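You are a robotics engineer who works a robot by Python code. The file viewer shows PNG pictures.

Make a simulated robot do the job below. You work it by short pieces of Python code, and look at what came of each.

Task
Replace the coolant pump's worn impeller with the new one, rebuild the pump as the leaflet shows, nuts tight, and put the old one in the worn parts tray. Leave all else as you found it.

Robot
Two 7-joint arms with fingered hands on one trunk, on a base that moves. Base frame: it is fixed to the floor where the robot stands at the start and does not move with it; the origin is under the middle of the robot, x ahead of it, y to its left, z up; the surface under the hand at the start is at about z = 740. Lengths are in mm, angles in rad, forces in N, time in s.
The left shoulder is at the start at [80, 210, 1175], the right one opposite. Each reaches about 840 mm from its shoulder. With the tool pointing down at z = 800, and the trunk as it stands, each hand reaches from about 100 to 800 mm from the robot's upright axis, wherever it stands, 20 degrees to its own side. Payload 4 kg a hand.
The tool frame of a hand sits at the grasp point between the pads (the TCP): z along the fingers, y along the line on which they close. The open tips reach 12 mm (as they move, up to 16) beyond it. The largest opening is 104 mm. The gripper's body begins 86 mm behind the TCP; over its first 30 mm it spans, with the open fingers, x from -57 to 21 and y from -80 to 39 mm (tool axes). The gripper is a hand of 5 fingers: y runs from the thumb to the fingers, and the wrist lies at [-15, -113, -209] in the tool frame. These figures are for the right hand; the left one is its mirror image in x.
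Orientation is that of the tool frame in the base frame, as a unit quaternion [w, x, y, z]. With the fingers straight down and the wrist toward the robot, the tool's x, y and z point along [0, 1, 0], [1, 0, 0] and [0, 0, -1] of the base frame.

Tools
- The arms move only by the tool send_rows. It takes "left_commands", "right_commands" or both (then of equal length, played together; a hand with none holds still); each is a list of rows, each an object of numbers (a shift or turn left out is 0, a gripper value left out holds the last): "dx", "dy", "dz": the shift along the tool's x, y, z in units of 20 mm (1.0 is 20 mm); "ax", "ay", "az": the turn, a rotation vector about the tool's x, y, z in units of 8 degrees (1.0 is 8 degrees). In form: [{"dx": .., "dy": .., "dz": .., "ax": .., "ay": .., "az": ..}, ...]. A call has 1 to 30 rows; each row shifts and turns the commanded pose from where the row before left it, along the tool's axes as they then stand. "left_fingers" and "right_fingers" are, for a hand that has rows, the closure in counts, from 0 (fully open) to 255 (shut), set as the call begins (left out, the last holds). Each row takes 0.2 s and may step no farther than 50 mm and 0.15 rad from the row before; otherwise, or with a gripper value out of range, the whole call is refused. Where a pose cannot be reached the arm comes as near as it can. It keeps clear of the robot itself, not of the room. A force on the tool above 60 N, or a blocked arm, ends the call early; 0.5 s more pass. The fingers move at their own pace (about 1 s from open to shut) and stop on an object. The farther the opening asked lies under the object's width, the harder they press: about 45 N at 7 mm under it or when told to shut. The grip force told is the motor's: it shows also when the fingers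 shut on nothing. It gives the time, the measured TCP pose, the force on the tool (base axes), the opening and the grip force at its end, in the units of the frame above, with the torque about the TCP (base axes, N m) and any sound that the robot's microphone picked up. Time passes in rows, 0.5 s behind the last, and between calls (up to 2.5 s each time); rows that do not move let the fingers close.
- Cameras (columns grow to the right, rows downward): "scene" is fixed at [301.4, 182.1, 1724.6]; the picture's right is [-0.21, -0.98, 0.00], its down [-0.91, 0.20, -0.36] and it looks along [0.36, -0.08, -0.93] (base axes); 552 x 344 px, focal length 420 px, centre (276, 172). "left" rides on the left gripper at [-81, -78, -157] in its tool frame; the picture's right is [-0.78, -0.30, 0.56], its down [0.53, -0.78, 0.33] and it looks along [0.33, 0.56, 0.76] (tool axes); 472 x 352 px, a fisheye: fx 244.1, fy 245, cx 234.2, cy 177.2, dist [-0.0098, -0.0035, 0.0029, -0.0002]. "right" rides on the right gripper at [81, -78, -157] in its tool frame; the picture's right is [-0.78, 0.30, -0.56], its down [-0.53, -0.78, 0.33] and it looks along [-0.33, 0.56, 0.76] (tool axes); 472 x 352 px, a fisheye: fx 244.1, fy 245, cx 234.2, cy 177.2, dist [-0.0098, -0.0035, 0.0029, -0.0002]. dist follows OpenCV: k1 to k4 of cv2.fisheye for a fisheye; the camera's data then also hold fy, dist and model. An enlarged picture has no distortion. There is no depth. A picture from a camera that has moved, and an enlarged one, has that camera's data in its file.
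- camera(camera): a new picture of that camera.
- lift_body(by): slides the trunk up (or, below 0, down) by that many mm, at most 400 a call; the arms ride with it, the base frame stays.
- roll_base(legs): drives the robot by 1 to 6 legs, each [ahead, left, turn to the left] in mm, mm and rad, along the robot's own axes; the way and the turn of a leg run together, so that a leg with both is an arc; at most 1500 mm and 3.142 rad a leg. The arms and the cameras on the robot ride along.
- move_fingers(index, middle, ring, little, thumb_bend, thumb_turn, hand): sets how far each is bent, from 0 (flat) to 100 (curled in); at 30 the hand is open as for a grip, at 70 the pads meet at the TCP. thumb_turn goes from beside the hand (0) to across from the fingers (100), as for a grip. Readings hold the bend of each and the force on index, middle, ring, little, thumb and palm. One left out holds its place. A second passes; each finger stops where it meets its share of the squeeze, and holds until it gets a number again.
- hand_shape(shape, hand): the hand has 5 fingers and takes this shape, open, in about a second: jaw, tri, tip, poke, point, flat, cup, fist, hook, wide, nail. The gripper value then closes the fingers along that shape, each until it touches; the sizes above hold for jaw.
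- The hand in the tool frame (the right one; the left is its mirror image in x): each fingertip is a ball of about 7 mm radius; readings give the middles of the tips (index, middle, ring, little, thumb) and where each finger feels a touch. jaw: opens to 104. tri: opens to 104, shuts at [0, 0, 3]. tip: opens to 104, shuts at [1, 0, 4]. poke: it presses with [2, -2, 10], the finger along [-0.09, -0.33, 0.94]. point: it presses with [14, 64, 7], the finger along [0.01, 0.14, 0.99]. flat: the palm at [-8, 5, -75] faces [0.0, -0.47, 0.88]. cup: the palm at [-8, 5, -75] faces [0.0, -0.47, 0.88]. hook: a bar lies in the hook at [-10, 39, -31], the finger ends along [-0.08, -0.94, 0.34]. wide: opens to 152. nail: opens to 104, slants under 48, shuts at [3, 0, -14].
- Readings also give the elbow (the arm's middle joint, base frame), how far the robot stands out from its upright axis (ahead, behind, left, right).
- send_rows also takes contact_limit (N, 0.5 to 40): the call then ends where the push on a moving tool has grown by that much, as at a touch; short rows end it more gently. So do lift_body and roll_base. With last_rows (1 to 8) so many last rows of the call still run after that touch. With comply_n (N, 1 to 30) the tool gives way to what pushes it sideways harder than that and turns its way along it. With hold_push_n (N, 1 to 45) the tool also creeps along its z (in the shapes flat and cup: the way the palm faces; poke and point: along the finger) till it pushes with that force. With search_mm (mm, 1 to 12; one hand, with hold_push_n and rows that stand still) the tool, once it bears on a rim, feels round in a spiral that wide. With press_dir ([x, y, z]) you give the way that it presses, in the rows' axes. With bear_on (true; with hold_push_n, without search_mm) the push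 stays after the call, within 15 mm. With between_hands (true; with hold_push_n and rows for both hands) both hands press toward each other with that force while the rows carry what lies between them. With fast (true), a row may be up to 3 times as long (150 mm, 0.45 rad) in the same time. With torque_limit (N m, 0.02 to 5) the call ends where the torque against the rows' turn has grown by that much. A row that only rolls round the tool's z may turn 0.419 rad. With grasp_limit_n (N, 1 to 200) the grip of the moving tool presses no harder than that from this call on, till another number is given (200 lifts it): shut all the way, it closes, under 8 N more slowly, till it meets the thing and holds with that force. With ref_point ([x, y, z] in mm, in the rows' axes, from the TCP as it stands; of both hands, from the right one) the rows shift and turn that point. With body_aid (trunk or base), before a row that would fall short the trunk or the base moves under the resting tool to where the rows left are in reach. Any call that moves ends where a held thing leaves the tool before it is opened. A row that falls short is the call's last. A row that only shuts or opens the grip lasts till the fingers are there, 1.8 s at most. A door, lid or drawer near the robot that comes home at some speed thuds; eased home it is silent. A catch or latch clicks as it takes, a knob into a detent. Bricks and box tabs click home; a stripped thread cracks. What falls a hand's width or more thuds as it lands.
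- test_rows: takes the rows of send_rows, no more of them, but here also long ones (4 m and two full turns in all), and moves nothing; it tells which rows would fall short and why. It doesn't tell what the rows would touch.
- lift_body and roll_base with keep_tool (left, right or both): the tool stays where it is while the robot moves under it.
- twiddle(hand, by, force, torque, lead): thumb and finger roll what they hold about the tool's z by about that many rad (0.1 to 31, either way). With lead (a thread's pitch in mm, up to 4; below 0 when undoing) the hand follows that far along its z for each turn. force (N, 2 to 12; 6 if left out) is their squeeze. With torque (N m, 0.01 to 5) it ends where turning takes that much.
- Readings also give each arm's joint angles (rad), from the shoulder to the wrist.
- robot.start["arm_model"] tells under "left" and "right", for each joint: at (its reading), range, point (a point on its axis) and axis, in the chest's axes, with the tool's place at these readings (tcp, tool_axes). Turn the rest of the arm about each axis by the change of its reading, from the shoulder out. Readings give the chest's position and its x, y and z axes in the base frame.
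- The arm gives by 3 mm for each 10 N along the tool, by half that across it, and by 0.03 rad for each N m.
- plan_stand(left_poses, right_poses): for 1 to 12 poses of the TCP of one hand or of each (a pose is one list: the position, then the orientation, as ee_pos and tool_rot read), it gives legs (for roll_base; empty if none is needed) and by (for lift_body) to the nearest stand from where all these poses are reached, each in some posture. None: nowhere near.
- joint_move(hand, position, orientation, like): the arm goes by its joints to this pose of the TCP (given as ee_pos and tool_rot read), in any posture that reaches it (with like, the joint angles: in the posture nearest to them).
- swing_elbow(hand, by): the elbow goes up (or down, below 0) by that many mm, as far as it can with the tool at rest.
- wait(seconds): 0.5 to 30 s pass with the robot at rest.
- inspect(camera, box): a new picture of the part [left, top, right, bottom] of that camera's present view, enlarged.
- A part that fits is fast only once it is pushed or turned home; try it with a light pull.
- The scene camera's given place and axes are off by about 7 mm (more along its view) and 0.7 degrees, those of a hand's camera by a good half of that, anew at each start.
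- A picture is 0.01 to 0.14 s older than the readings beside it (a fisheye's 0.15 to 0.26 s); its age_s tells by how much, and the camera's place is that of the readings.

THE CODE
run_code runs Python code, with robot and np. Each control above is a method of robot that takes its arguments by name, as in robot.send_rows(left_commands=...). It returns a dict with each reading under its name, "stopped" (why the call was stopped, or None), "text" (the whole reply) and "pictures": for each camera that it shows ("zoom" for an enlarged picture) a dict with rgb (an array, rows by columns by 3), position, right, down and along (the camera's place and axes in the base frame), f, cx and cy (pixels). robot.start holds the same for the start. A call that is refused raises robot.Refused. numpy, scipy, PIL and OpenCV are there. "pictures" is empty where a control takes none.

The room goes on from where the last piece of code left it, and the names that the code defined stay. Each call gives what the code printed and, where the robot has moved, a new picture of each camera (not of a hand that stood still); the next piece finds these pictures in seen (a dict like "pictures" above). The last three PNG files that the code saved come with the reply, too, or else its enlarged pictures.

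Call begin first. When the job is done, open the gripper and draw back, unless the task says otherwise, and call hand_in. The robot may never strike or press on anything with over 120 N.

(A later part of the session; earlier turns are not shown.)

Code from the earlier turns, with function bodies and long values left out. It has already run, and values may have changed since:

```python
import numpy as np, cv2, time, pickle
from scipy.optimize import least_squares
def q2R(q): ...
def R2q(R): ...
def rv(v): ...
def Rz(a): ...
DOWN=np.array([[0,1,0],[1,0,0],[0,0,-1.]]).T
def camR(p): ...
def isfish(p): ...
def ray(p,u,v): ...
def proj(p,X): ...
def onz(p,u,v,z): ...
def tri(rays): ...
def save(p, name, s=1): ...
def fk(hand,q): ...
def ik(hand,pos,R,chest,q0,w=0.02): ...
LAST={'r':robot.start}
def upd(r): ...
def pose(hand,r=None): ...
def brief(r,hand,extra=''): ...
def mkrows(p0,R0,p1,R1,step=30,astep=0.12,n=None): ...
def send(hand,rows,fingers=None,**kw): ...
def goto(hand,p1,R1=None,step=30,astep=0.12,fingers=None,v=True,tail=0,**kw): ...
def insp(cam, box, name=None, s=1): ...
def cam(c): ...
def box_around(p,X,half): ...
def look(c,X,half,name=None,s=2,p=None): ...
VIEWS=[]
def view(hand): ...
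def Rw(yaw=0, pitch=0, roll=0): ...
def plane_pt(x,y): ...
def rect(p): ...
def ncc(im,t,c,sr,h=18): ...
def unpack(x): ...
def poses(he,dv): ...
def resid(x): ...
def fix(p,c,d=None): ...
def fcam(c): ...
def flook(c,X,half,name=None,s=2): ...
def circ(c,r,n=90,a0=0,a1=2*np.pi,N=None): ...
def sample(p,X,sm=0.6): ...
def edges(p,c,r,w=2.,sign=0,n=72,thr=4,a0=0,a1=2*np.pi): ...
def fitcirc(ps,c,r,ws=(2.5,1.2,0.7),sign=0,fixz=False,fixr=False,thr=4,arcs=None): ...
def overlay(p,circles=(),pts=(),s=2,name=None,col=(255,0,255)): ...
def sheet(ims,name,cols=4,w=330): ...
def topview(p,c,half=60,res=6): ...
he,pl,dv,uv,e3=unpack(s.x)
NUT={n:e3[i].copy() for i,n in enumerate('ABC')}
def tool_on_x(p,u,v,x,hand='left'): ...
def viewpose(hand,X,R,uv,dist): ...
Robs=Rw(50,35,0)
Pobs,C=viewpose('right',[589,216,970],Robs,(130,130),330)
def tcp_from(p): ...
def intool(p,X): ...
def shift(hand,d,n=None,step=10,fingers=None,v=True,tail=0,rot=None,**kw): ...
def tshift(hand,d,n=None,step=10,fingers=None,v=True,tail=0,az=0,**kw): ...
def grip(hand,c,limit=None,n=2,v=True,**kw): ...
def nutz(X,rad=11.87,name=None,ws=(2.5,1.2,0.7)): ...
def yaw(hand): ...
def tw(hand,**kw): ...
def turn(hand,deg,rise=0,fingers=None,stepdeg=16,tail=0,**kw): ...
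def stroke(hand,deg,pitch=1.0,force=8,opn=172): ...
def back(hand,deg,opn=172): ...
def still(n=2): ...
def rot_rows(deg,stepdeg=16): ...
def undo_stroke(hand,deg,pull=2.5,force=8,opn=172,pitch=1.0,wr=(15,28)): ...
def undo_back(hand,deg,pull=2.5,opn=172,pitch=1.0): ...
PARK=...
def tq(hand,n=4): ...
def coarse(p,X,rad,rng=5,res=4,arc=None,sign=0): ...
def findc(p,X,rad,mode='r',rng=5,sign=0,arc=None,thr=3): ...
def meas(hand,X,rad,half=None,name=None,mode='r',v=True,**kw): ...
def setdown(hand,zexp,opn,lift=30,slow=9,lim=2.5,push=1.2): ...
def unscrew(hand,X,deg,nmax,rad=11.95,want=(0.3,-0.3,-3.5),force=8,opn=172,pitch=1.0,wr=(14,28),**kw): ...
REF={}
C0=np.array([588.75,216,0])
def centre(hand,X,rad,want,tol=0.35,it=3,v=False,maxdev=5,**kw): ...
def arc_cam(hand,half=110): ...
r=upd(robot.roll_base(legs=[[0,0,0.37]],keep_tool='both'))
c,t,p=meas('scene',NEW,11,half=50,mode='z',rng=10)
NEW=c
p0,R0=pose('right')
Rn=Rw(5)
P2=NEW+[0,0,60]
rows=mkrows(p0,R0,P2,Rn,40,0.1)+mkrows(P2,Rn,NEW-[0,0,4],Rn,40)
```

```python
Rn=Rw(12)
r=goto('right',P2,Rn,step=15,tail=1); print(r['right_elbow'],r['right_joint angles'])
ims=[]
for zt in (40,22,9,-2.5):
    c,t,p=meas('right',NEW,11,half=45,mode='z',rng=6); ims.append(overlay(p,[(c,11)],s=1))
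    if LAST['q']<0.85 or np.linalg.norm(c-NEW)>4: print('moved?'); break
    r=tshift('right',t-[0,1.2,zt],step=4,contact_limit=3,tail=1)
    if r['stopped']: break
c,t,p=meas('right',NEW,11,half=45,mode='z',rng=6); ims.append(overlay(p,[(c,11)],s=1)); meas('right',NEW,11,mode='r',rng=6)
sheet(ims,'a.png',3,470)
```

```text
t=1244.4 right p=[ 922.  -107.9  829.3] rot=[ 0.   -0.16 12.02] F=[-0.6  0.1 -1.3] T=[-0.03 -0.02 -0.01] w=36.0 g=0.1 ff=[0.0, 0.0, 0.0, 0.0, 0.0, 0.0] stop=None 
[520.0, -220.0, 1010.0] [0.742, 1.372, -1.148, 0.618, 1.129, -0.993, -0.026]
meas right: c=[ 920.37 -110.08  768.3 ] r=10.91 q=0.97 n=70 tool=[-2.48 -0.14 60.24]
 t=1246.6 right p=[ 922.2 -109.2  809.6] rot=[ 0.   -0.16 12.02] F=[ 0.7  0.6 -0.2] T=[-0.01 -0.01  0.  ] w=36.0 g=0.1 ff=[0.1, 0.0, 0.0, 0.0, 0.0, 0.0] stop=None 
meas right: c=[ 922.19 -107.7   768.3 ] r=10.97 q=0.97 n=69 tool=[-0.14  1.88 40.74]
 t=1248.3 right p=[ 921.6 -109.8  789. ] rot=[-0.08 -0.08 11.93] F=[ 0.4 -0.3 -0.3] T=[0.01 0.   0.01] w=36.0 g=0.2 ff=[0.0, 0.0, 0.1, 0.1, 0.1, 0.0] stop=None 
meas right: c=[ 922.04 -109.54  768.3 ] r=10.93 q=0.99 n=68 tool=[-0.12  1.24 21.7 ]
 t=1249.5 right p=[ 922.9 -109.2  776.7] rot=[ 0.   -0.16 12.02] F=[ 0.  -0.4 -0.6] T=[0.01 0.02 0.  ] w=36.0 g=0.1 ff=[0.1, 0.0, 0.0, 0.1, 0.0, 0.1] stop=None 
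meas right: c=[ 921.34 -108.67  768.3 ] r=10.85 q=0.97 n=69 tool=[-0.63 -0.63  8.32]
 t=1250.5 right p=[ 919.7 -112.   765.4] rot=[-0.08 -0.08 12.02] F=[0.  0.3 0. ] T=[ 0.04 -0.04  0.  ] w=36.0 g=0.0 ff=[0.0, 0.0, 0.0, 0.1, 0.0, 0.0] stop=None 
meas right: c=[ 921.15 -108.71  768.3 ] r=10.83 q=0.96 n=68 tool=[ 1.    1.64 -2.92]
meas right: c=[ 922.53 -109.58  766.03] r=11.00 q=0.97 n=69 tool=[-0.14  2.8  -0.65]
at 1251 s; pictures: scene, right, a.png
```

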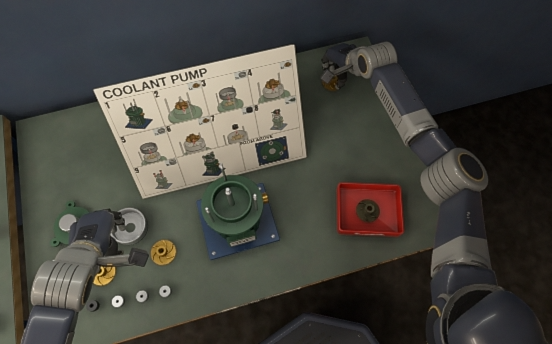

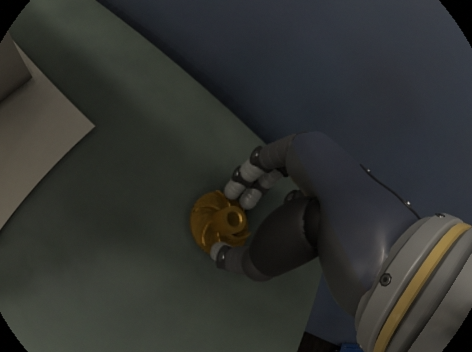

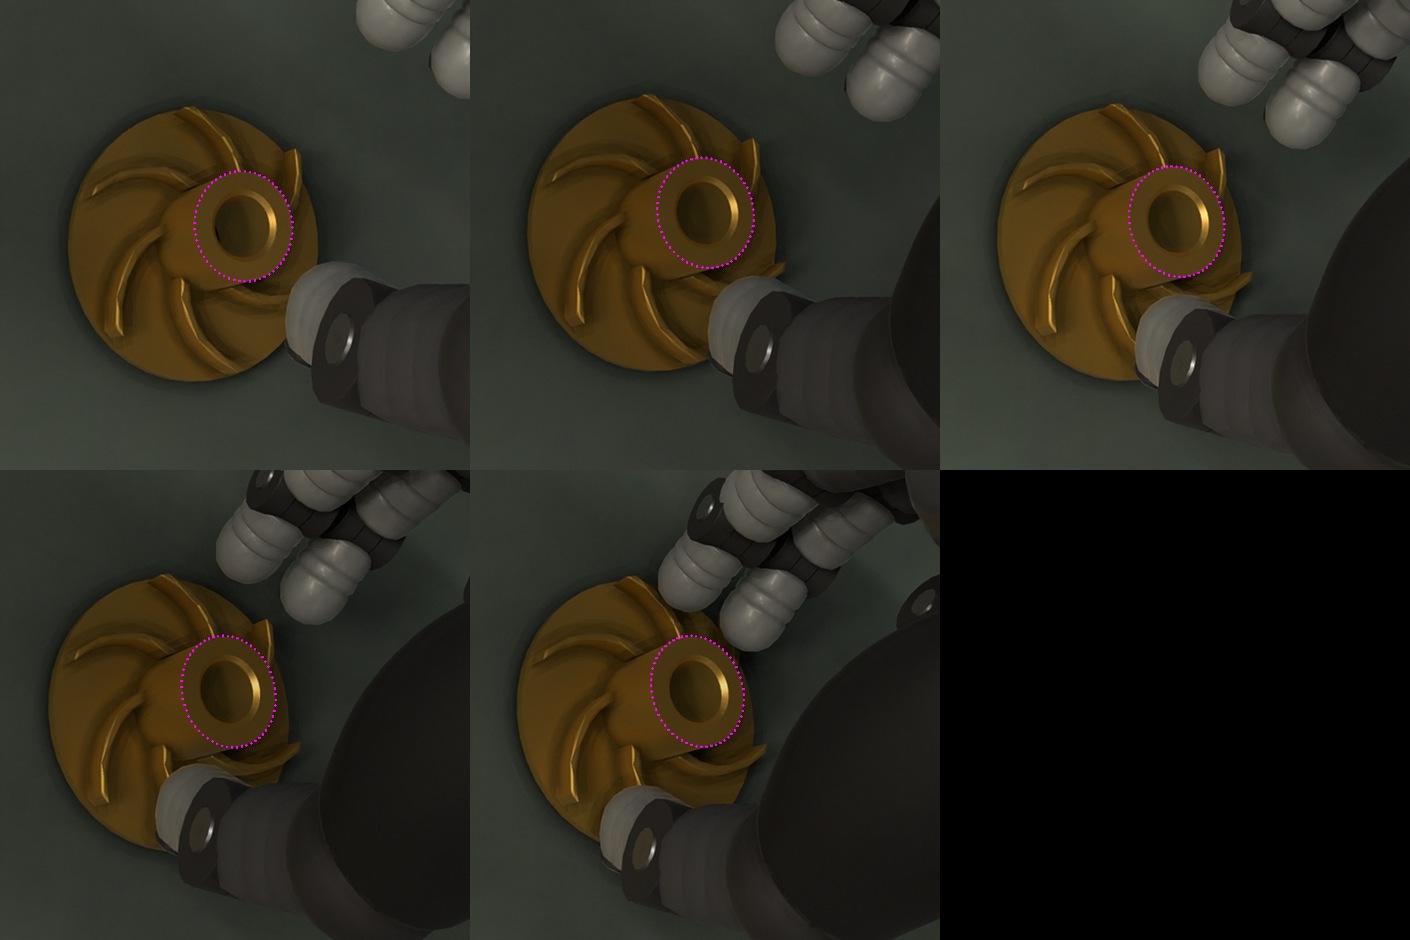

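```python
tshift('right',[0.3,1.0,1.0],tail=1)
r=grip('right',255,limit=10); print(r.get('right_touch'))
r=tshift('right',[0,0,-30],step=4,tail=3); print(r['right_mean force'])
P,R=pose('right'); meas('right',P+[0,0,3],11,half=45,mode='r',rng=6,name='a.png')
assert LAST['r']['right_width']>10
r=goto('right',[700,-110,860],Rw(20),step=15); print(r['right_elbow'])
r=upd(robot.roll_base(legs=[[0,0,-0.37]],keep_tool='both')); brief(r,'left'); brief(r,'right'); print(r['robot x, y, heading'],r['right_elbow'],r['right_joint angles'])
```

```text
t=1251.0 right p=[ 920.3 -109.1  764.3] rot=[ 0.   -0.16 12.02] F=[-0.6  0.   0.7] T=[ 0.    0.   -0.01] w=36.0 g=0.1 ff=[0.1, 0.0, 0.0, 0.0, 0.0, 0.0] stop=None 
grip t=1252.7 right p=[ 920.  -109.5  764.1] rot=[-0.08 -0.08 12.02] F=[-0.2  0.2  0.5] T=[-0.03  0.05  0.02] w=14.2 g=7.3 ff=[2.0, 2.9, 0.0, 0.1, 4.5, 0.0] stop=None 
   tips [[8.5, 9.8, 3.1], [-8.2, 12.2, 4.2], [-24.3, -7.1, -58.1], [-36.2, -7.6, -64.0], [0.2, -18.1, 3.0]]
[[4.2, 6.5, 3.7], [-5.8, 7.8, 4.2], None, None, [1.1, -12.7, 2.2]]
 t=1255.1 right p=[ 920.8 -110.7  795.9] rot=[ 0.   -0.16 12.02] F=[-1.1  0.3 -0.7] T=[ 0.02  0.01 -0.02] w=11.6 g=9.9 ff=[3.8, 5.5, 0.2, 0.1, 9.0, 0.0] stop=None 
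[0.14, -0.19, -1.28]
meas right: c=[ 918.22 -111.95  797.74] r=11.00 q=0.90 n=59 tool=[-2.08 -1.1  -1.63]
 t=1258.8 right p=[ 698.6 -109.6  859.2] rot=[-0.08 -0.24 19.63] F=[ 1.   0.5 -1.1] T=[-0.01  0.   -0.02] w=11.3 g=9.7 ff=[3.2, 6.7, 0.0, 0.1, 8.5, 0.0] stop=None 
[380.9, -342.3, 956.7]
 t=1262.5 left p=[555.6 457.1 886.6] rot=[-0.65 -0.16  0.4 ] F=[ 0.2  0.4 -0.4] T=[0.   0.   0.01] w=36.4 g=0.1 ff=[0.0, 0.0, 0.0, 0.0, 0.1, 0.0] stop=None 
 t=1262.5 right p=[ 700.4 -105.8  860.3] rot=[ 0.    0.16 20.2 ] F=[ 0.1  0.2 -2.5] T=[ 0.    0.02 -0.03] w=11.2 g=10.2 ff=[3.9, 8.3, 0.0, 0.0, 9.4, 0.0] stop=None 
[102.8, 64.5, 0.011] [382.1, -350.3, 988.7] [0.763, 1.276, -1.278, 1.496, 1.054, -1.21, 0.312]
at 1262 s; pictures: scene, right, left, a.png
```

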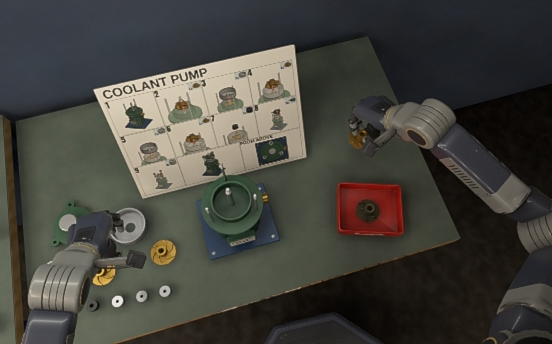

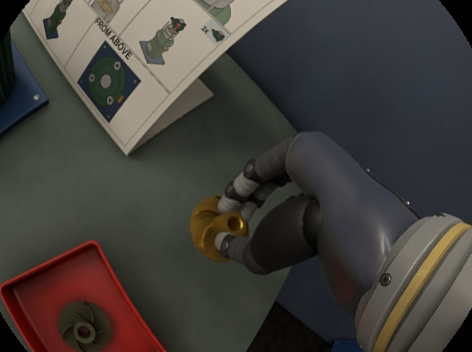

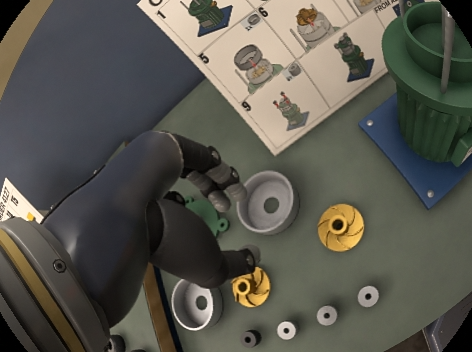

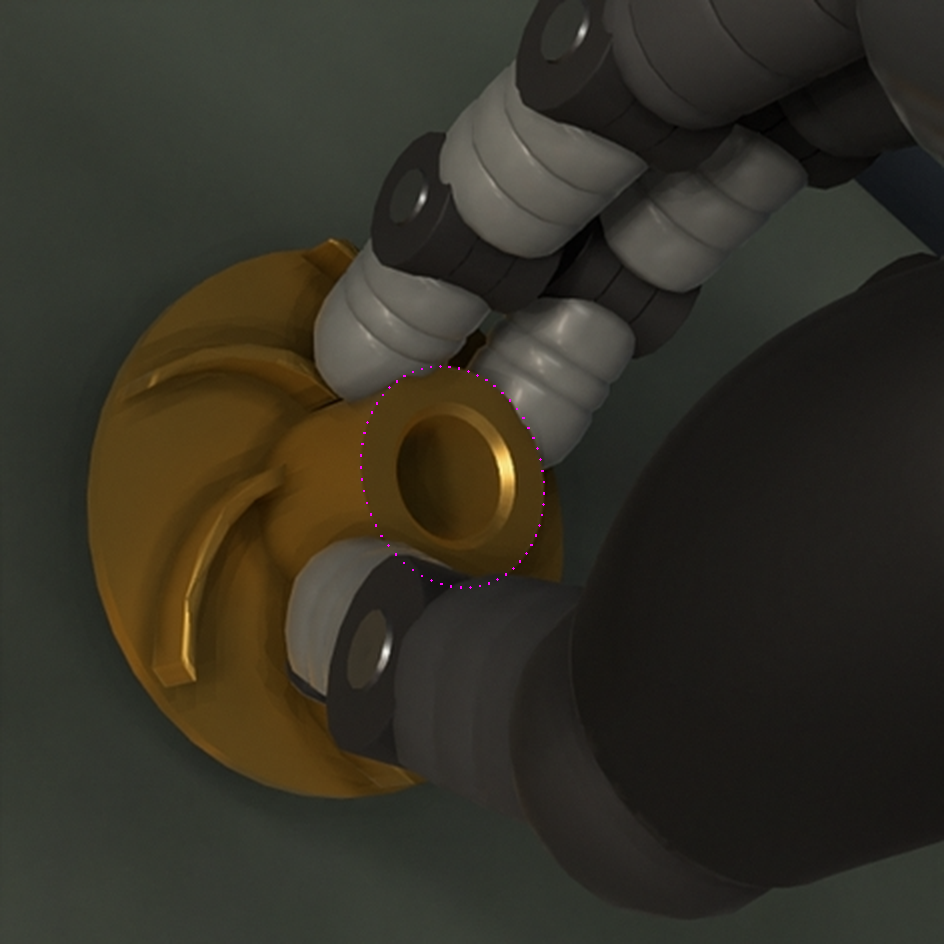

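```python
r=goto('right',[575,48,850],Rw(30),step=15); print(r['right_elbow'])
r=goto('right',[575,48,795],Rw(30),step=12)
P,R=pose('right'); meas('right',P+[0,0,3],11,half=45,mode='r',rng=6,name='a.png')
setdown('right',767,165,slow=12,lift=40)
c,t,p=meas('right',[575,48,768.3],11,half=45,mode='z',rng=10,name='b.png'); PARK['N']=c
```

```text
t=1266.2 right p=[574.4  47.9 848.2] rot=[ 0.33  0.16 30.  ] F=[-0.7  0.6 -0.4] T=[-0.03 -0.02  0.02] w=11.2 g=10.6 ff=[3.5, 7.8, 0.0, 0.0, 9.3, 0.0] stop=None 
[412.5, -303.3, 972.8]
 t=1267.6 right p=[575.   47.4 794.9] rot=[-0.33  0.   30.15] F=[-0.5  0.  -1.3] T=[-0.02 -0.02 -0.03] w=11.1 g=9.6 ff=[3.6, 7.8, 0.1, 0.0, 9.4, 0.0] stop=None 
meas right: c=[572.3   47.02 800.39] r=11.00 q=0.94 n=54 tool=[-0.05 -2.32 -4.05]
 t=1271.8 right p=[575.2  46.4 763.9] rot=[-0.33  0.   30.1 ] F=[0.2 0.2 0. ] T=[ 0.02  0.   -0.01] w=11.2 g=10.4 ff=[3.8, 8.1, 0.0, 0.1, 9.8, 0.0] stop=stopped in row 13 (right hand): the force on the tool changed by as much as was asked; the commanded pose now lies on the row's line, as far along as the tool got 
  set [-0.32, -0.39, 0.62] [575.9  47.2 764.7]
 t=1275.9 right p=[576.2  46.9 802.2] rot=[-0.33 -0.16 30.1 ] F=[-0.9  0.5 -0.1] T=[0.01 0.01 0.  ] w=37.5 g=0.1 ff=[0.0, 0.0, 0.0, 0.1, 0.0, 0.0] stop=None 
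meas right: c=[573.82  46.09 768.3 ] r=10.98 q=0.94 n=69 tool=[-0.7  -1.6  33.91]
at 1276 s; pictures: scene, right, a.png, b.png
```

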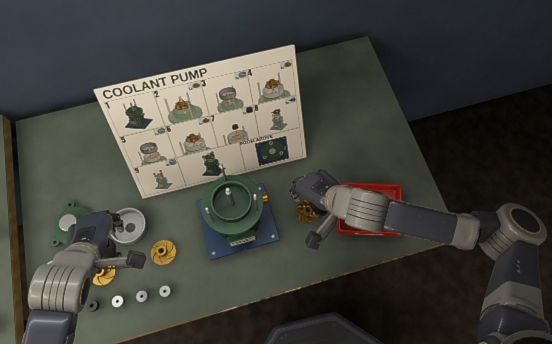

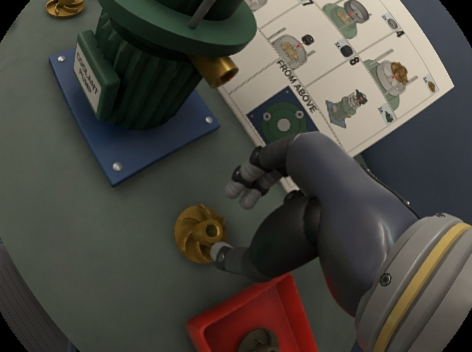

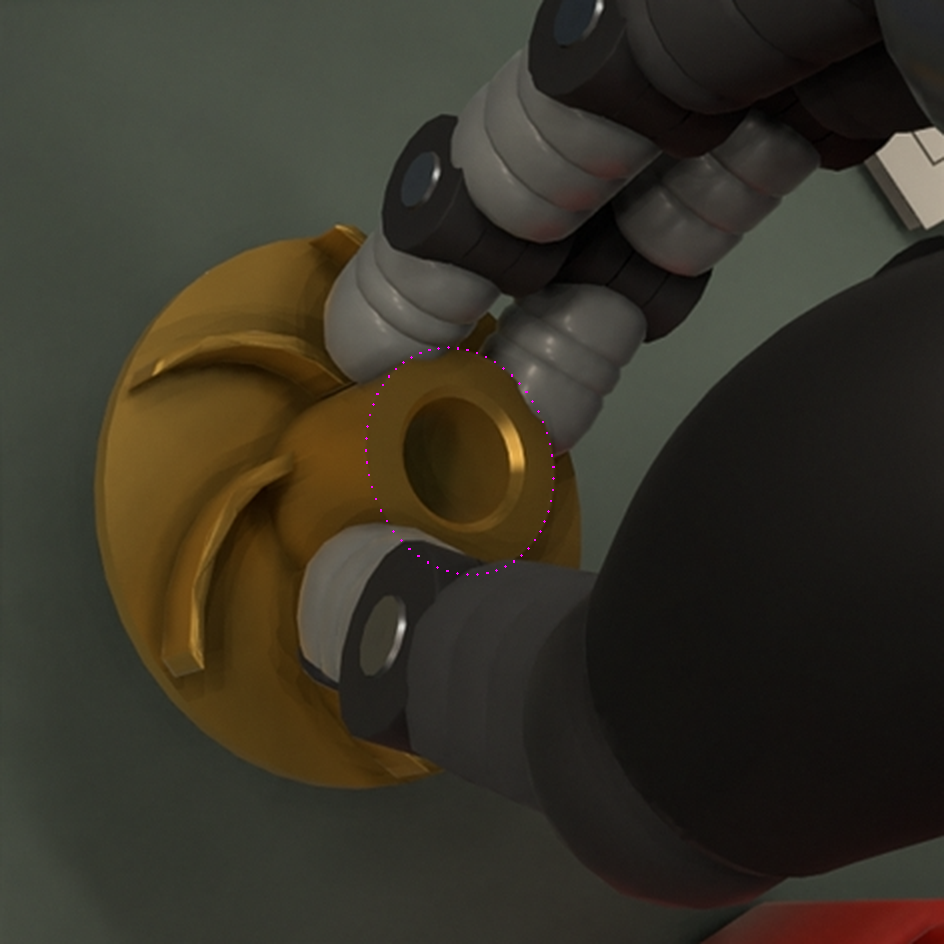

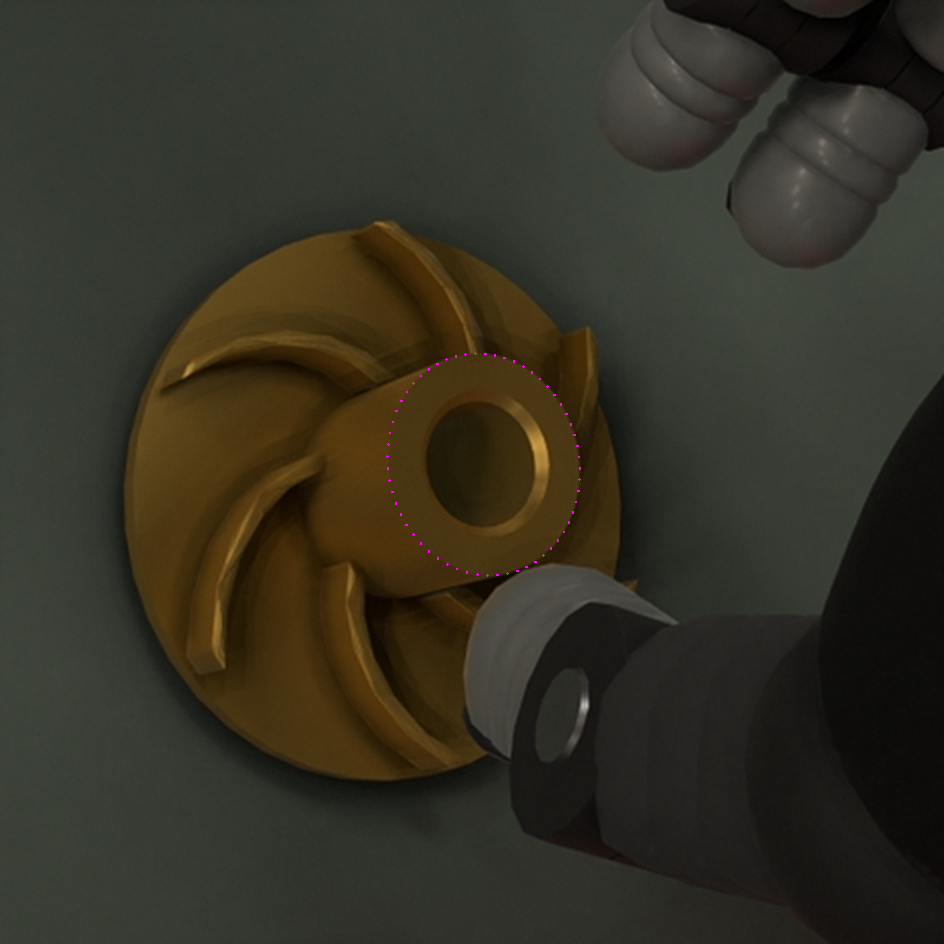

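```python
goto('right',[575,20,900],Rw(30),step=20,v=False); r=goto('right',[560,-250,900],Rw(10,10),step=25)
r=upd(robot.lift_body(by=170)); brief(r,'left'); brief(r,'right'); print(r['chest position'])
r=goto('left',[574,46,1040],DOWN,step=30,fingers=165); print(r['left_elbow'],r['left_joint angles'])
r=goto('left',[574,46,850],DOWN,step=20,tail=1); print(r['left_elbow'],r['left_joint angles'])
def approach(hand,X,rad,stages,xy=(0,1.2),mode='z',qmin=0.8,dev=4.5,half=None,rng=6,name='a.png',lim=3):
    ims=[]; X=np.array(X,float)
    try:
        for k,zt in enumerate(list(stages)+[None]):
            for _ in range(2):
                c,t,p=meas(hand,X,rad,half=half or max(40,rad*1.7),mode=mode,rng=rng)
                ok=LAST['q']>qmin and np.linalg.norm(c-X)<dev+(2 if k==0 else 0) and abs(LAST['rad']-rad)<0.035*rad
                if ok: break
            ims.append(overlay(p,[(c,LAST['rad'])],s=1))
            if not ok: raise Exception('not found where expected')
            if zt is None: break
            r=tshift(hand,t-[xy[0],xy[1],zt],step=4,contact_limit=lim,tail=1,v=False)
            if r['stopped']: brief(r,hand); raise Exception(r['stopped'])
    finally: sheet(ims,name,3,470)
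    return c,t
c,t=approach('left',PARK['N'],11,(40,15,-2.5))
meas('left',PARK['N'],11,mode='r')
```

```text
t=1280.3 right p=[ 560.1 -250.2  900.7] rot=[ 1.06 -9.5   9.75] F=[ 0.5  0.1 -0.5] T=[-0.01 -0.01 -0.02] w=37.5 g=0.1 ff=[0.1, 0.0, 0.1, 0.0, 0.0, 0.0] stop=None 
 t=1283.0 left p=[ 556.9  456.  1056.3] rot=[-0.65 -0.16  0.4 ] F=[ 0.  -0.9  0. ] T=[ 0.01 -0.03 -0.01] w=36.4 g=0.1 ff=[0.0, 0.1, 0.1, 0.1, 0.0, 0.0] stop=None 
 t=1283.0 right p=[ 560.  -249.3 1068.5] rot=[ 0.97 -9.42  9.82] F=[0.3 0.7 0.9] T=[ 0.04 -0.04  0.  ] w=37.5 g=0.0 ff=[0.1, 0.0, 0.1, 0.1, 0.0, 0.0] stop=None 
[106.0, 69.8, 1242.7]
 t=1286.4 left p=[ 572.    44.9 1041.2] rot=[-0.16  0.    0.16] F=[ 0.3 -0.2  0. ] T=[ 0.01  0.01 -0.03] w=37.8 g=0.0 ff=[0.0, 0.0, 0.1, 0.0, 0.0, 0.1] stop=None 
[467.2, 360.4, 1263.2] [0.199, 1.632, -1.597, 1.765, 0.974, -1.532, 1.587]
 t=1289.0 left p=[575.2  47.3 849.5] rot=[ 0.24  0.24 -0.49] F=[-0.2 -0.2  0.5] T=[-0.03  0.    0.  ] w=37.8 g=0.0 ff=[0.0, 0.0, 0.0, 0.1, 0.1, 0.0] stop=None 
[465.4, 343.8, 1164.1] [0.154, 1.267, -1.96, 1.559, 0.56, -1.241, 1.758]
meas left: c=[575.25  45.7  768.3 ] r=10.98 q=0.94 n=72 tool=[-0.43 -0.31 81.68]
meas left: c=[573.82  43.55 768.3 ] r=10.77 q=0.99 n=69 tool=[-2.44 -0.84 38.94]
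meas left: c=[573.56  45.7  768.3 ] r=10.79 q=0.97 n=69 tool=[-0.16  1.26 15.28]
meas left: c=[572.84  43.36 768.3 ] r=10.78 q=0.94 n=70 tool=[-0.21  0.64 -2.13]
meas left: c=[574.39  44.96 765.21] r=11.00 q=0.96 n=67 tool=[1.39 2.18 0.97]
at 1295 s; pictures: scene, right, left, a.png
```

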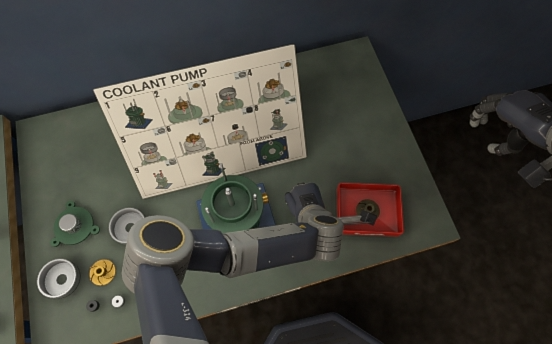

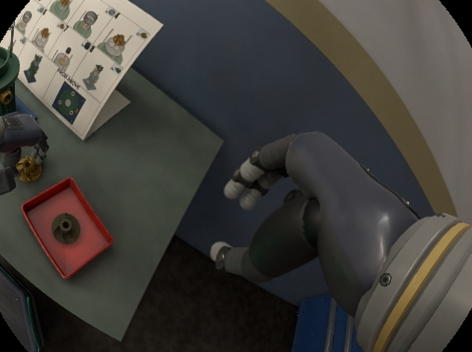

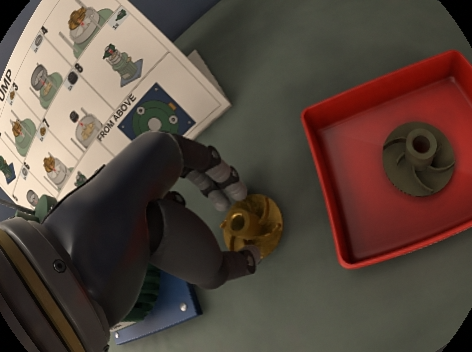

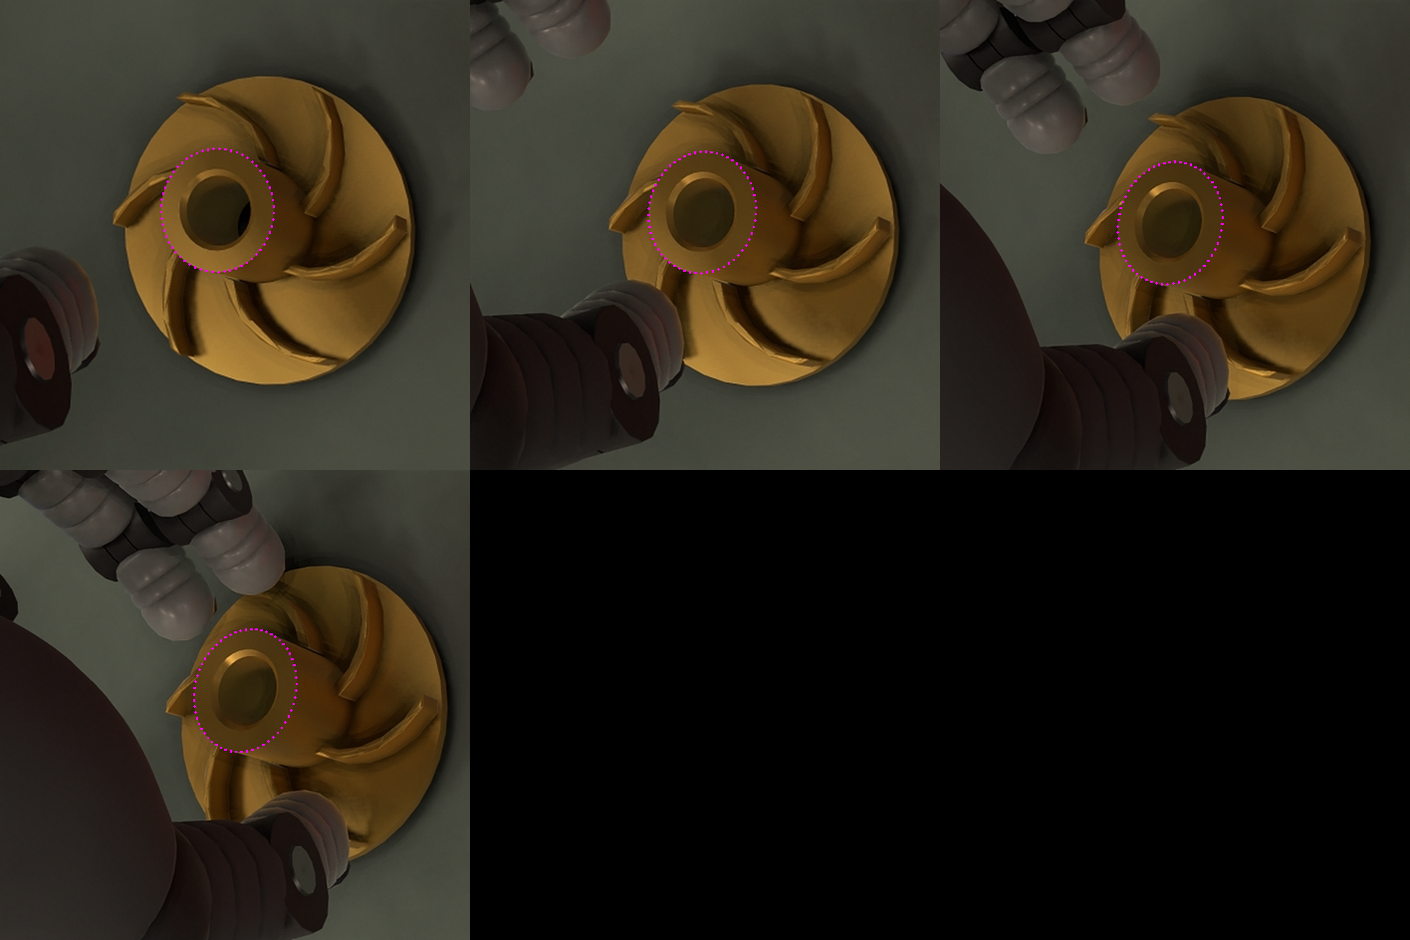

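```python
lib5=r'''
def edgesN(p,c,r,N,w,n=90,thr=4):
    P,d=circ(c,r,n,N=N); s=np.linspace(-w,w,int(w*20)+1)
    X=P[:,None,:]+s[None,:,None]*d[:,None,:]; I=sample(p,X); G=np.gradient(I,s,axis=1); g=np.linalg.norm(G,axis=2)
    out=[]
    for i in range(n):
        if np.isnan(g[i]).any(): continue
        j=g[i].argmax()
        if 0<j<len(s)-1 and g[i,j]>thr: out.append(X[i,j])
    return np.array(out).reshape(-1,3)
def fitpose(ps,c,model,N=(0,0,1.),ws=(2,1.2,0.7,0.45),thr=6,tiltw=0.0,fixtilt=False):
    """model: list of (radius, height below c)"""
    c=np.array(c,float); N=np.array(N,float); N0=N.copy()
    for w in ws:
        Oo=[];D=[];rr=[];hh=[]
        for p in ps:
            for r,h in model:
                E=edgesN(p,c-h*N,r,N,w,n=60 if r<15 else 120,thr=thr); Oo.append(np.tile(p['position'],(len(E),1))); D.append(E-p['position']); rr+= [r]*len(E); hh+=[h]*len(E)
        Oo=np.vstack(Oo);D=np.vstack(D);rr=np.array(rr);hh=np.array(hh)
        def f(x):
            n=N0 if fixtilt else np.array([x[3]/30,x[4]/30,1.]); n=n/np.linalg.norm(n); C=x[:3]-hh[:,None]*n
            X=Oo+D*(((C-Oo)@n)/(D@n))[:,None]; return np.r_[np.linalg.norm(X-C,axis=1)-rr,tiltw*x[3:5]]
        s=least_squares(f,np.r_[c,30*N[:2]/N[2]],loss='cauchy',f_scale=w/5)
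        c=s.x[:3]
        if not fixtilt: N=np.array([s.x[3]/30,s.x[4]/30,1.]); N/=np.linalg.norm(N)
    res=s.fun[:-2]
    return c,N,[(int(np.sum((rr==r)&(hh==h)&(np.abs(res)<0.15))),int(np.sum((rr==r)&(hh==h)))) for r,h in model]
def held(hand,model,guess,half=45,name=None,rng=4,v=True,**kw):
    P,R=pose(hand); p=flook(hand,P+R@(np.array(guess)+[0,0,8]),half); P,R=tcp_from(p)
    X=P+R@np.array(guess,float); X=coarse(p,X,model[0][0],rng)
    c,N,q=fitpose([p],X,model,**kw)
    if name: overlay(p,[(c-h*N,r,N) for r,h in model],name=name)
    t=intool(p,c); nt=R.T@N
    if v: print('held: tool',t,'tilt world (deg, x,y)',np.degrees(N[:2]),'axis in tool',np.degrees(-nt[:2]),q)
    return t,-nt,c,N,p
'''
open('lib5.py','w').write(lib5); exec(lib5)
for h in (20,20.5,21,21.5):
    t,n,c,N,p=held('left',[(10.96,0),(28.96,h)],[0.5,1.5,-0.5],name='a.png')
```

```text
held: tool [1.04 1.78 0.4 ] tilt world (deg, x,y) [0.41 0.33] axis in tool [-0.6  -0.34] [(47, 57), (79, 91)]
held: tool [1.16 1.93 0.64] tilt world (deg, x,y) [-0.03 -0.04] axis in tool [-0.22  0.1 ] [(48, 54), (82, 94)]
held: tool [1.31 2.09 0.88] tilt world (deg, x,y) [-0.41 -0.4 ] axis in tool [0.13 0.47] [(49, 53), (77, 93)]
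held: tool [1.47 2.25 1.19] tilt world (deg, x,y) [-0.95 -0.64] axis in tool [0.37 1.01] [(44, 53), (58, 82)]
at 1295 s; pictures: a.png
```

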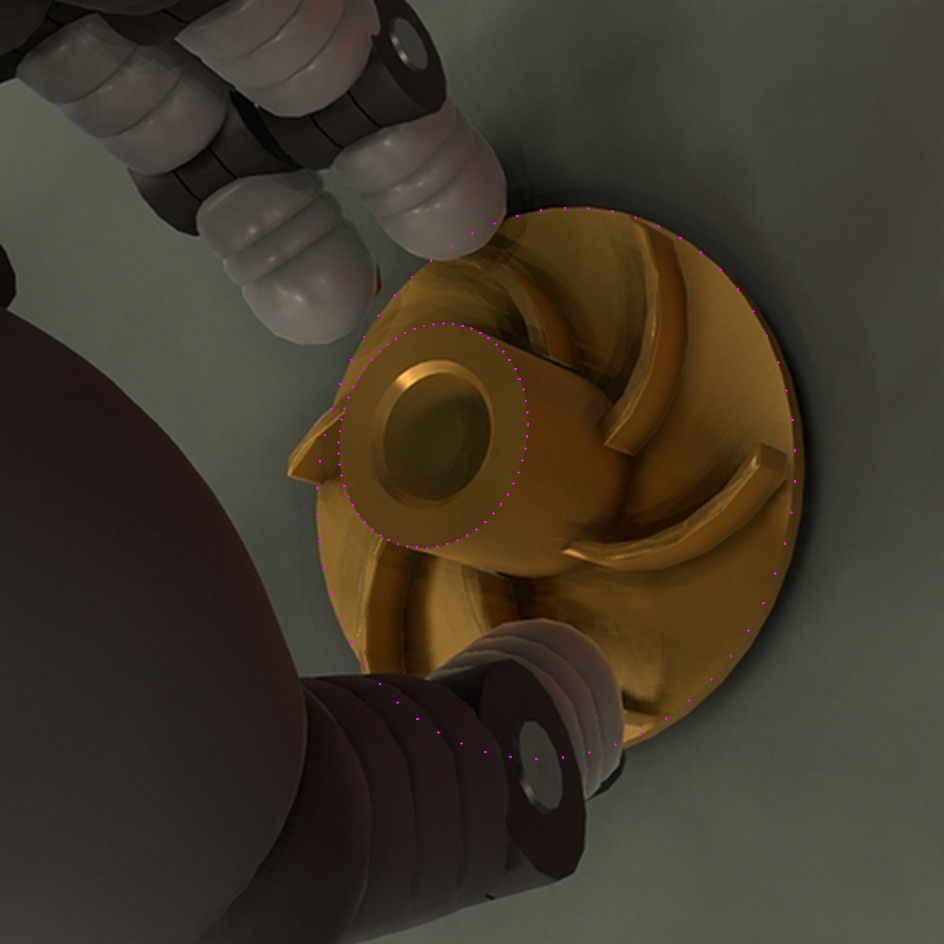

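```python
IMP=[(10.96,0),(28.96,20.5)]
tshift('left',[0.6,0.8,3.0],step=1.5,tail=1,contact_limit=3)
t,n,c,N,p=held('left',IMP,[0.5,1,-2.5])
r=grip('left',255,limit=10,n=4); print(r.get('left_touch'))
t,n,c,N,p=held('left',IMP,t)
r=tshift('left',[0,0,-30],step=4,tail=3); print(r['left_mean force'])
t,n,c,N,p=held('left',IMP,t,name='a.png')
```

```text
t=1295.7 left p=[571.2  45.7 764.7] rot=[ 0.24  0.24 -0.49] F=[-0.6  0.4  0.1] T=[-0.01 -0.02  0.02] w=37.8 g=0.1 ff=[0.0, 0.0, 0.1, 0.1, 0.1, 0.1] stop=None 
held: tool [ 0.57  2.24 -2.65] tilt world (deg, x,y) [ 0.08 -0.06] axis in tool [-0.18  0.03] [(53, 56), (76, 88)]
grip t=1297.9 left p=[573.   45.9 764. ] rot=[ 0.08  0.24 -0.49] F=[-0.1 -0.2  1.2] T=[ 0.01 -0.04 -0.02] w=15.2 g=6.8 ff=[4.5, 3.7, 0.0, 0.0, 6.3, 0.1] stop=None 
   tips [[-9.5, 12.1, 4.0], [8.1, 12.0, 4.3], [25.1, -7.0, -63.7], [35.3, -6.9, -67.6], [-0.7, -17.5, 2.2]]
[[-6.0, 9.7, 5.6], [5.1, 8.0, 4.0], None, None, [-2.1, -12.6, 3.5]]
held: tool [ 0.44 -0.65 -3.46] tilt world (deg, x,y) [-0.01 -0.07] axis in tool [-0.14  0.07] [(48, 50), (74, 84)]
 t=1300.4 left p=[574.2  44.8 793.5] rot=[ 0.24  0.24 -0.49] F=[-0.5 -0.1 -1.3] T=[0.03 0.   0.01] w=13.5 g=10.0 ff=[4.5, 5.6, 0.0, 0.1, 8.6, 0.0] stop=None 
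[-0.09, 0.09, -1.12]
held: tool [ 0.9   0.17 -2.99] tilt world (deg, x,y) [0.83 1.46] axis in tool [-1.61 -0.76] [(42, 54), (73, 92)]
at 1300 s; pictures: scene, left, a.png
```

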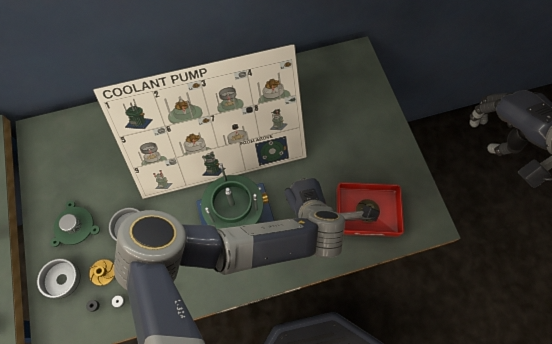

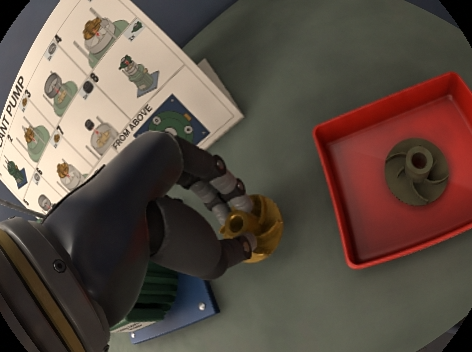

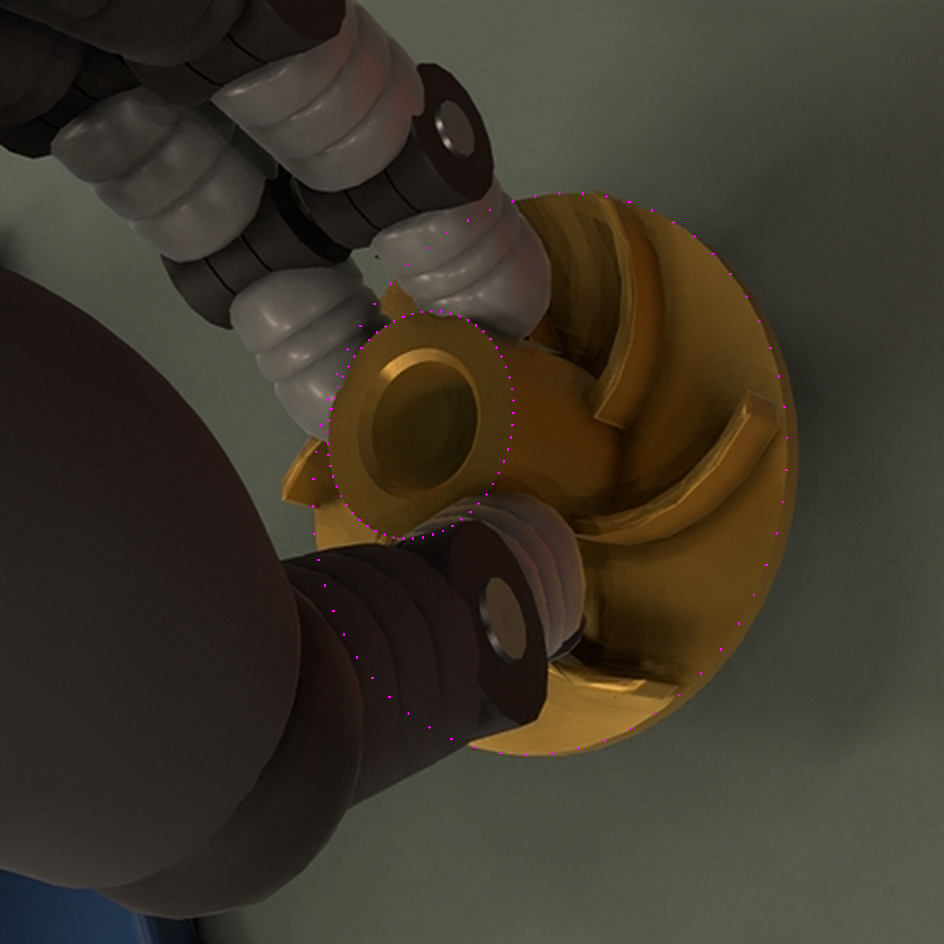

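```python
goto('left',[574,46,1030],DOWN,step=20); r=goto('left',[589,216,1030],Rw(37),step=20,astep=0.08); print(r['left_elbow'],r['left_joint angles'])
goto('right',[560,-100,1050],Rw(35,25),step=25,v=False); r=goto('right',Pobs+[0,-15,0],Robs,step=20,tail=1); print(r['right_elbow'],r['right_joint angles'])
PS=[REF['imp1'][0],REF['imp1'][2],fix(VIEWS[3]['z']['top'],'left',dv[3]),fix(VIEWS[11]['z']['top'],'right',dv[11]),fix(VIEWS[12]['z']['top'],'right',dv[12]),fix(VIEWS[4]['z']['top'],'left',dv[4]),fix(VIEWS[17]['z']['top'],'scene')]
fl=fitcirc(PS,C0+[0,0,885],66,ws=(5,3,1.5,0.7),thr=3); print('flange',fl)
sheet([overlay(p,[fl[:2]],s=1.5) for p in PS[1:]],'a.png',3,520)
PS=REF['open']+REF['imp3']
for n in 'ABC': print(n,fitcirc([PS[i] for i in (0,2,3,4,6,7)],NUT[n]-[0,0,5],2.2,ws=(1.2,0.7,0.5),thr=8))
```

```text
t=1303.2 left p=[ 572.6   45.  1029.4] rot=[ 0.08 -0.41  0.16] F=[ 0.  -0.8 -1.6] T=[-0.02  0.01  0.  ] w=13.5 g=10.3 ff=[4.6, 5.6, 0.0, 0.1, 8.5, 0.0] stop=None 
 t=1305.6 left p=[ 588.   218.9 1029.8] rot=[ 0.16  0.33 37.18] F=[ 0.1  0.3 -1.6] T=[0.   0.01 0.04] w=13.9 g=9.9 ff=[4.6, 7.1, 0.1, 0.0, 9.2, 0.1] stop=None 
[428.8, 458.7, 1252.8] [0.552, 1.576, -1.613, 1.859, 0.962, -1.765, 1.902]
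 t=1309.2 right p=[ 587.2    8.4 1016.8] rot=[ 14.95 -32.96  48.51] F=[ 0.   0.1 -0.5] T=[-0.01 -0.01 -0.01] w=37.2 g=0.0 ff=[0.0, 0.1, 0.0, 0.0, 0.0, 0.0] stop=None 
[230.1, -320.2, 1008.3] [1.225, 0.66, -1.501, 1.963, 1.176, -0.735, -0.471]
flange (array([588.89, 216.01, 881.28]), 65.74728086474249, 0.6959247648902821, 319)
A (array([643.16, 219.91, 973.41]), 2.3193819887240132, 0.8366336633663366, 202)
B (array([565.22, 167.31, 974.33]), 2.0052277865231107, 0.9133333333333333, 300)
C (array([558.55, 260.56, 973.42]), 2.0070268928816897, 0.7837837837837838, 296)
at 1309 s; pictures: scene, right, left, a.png
```

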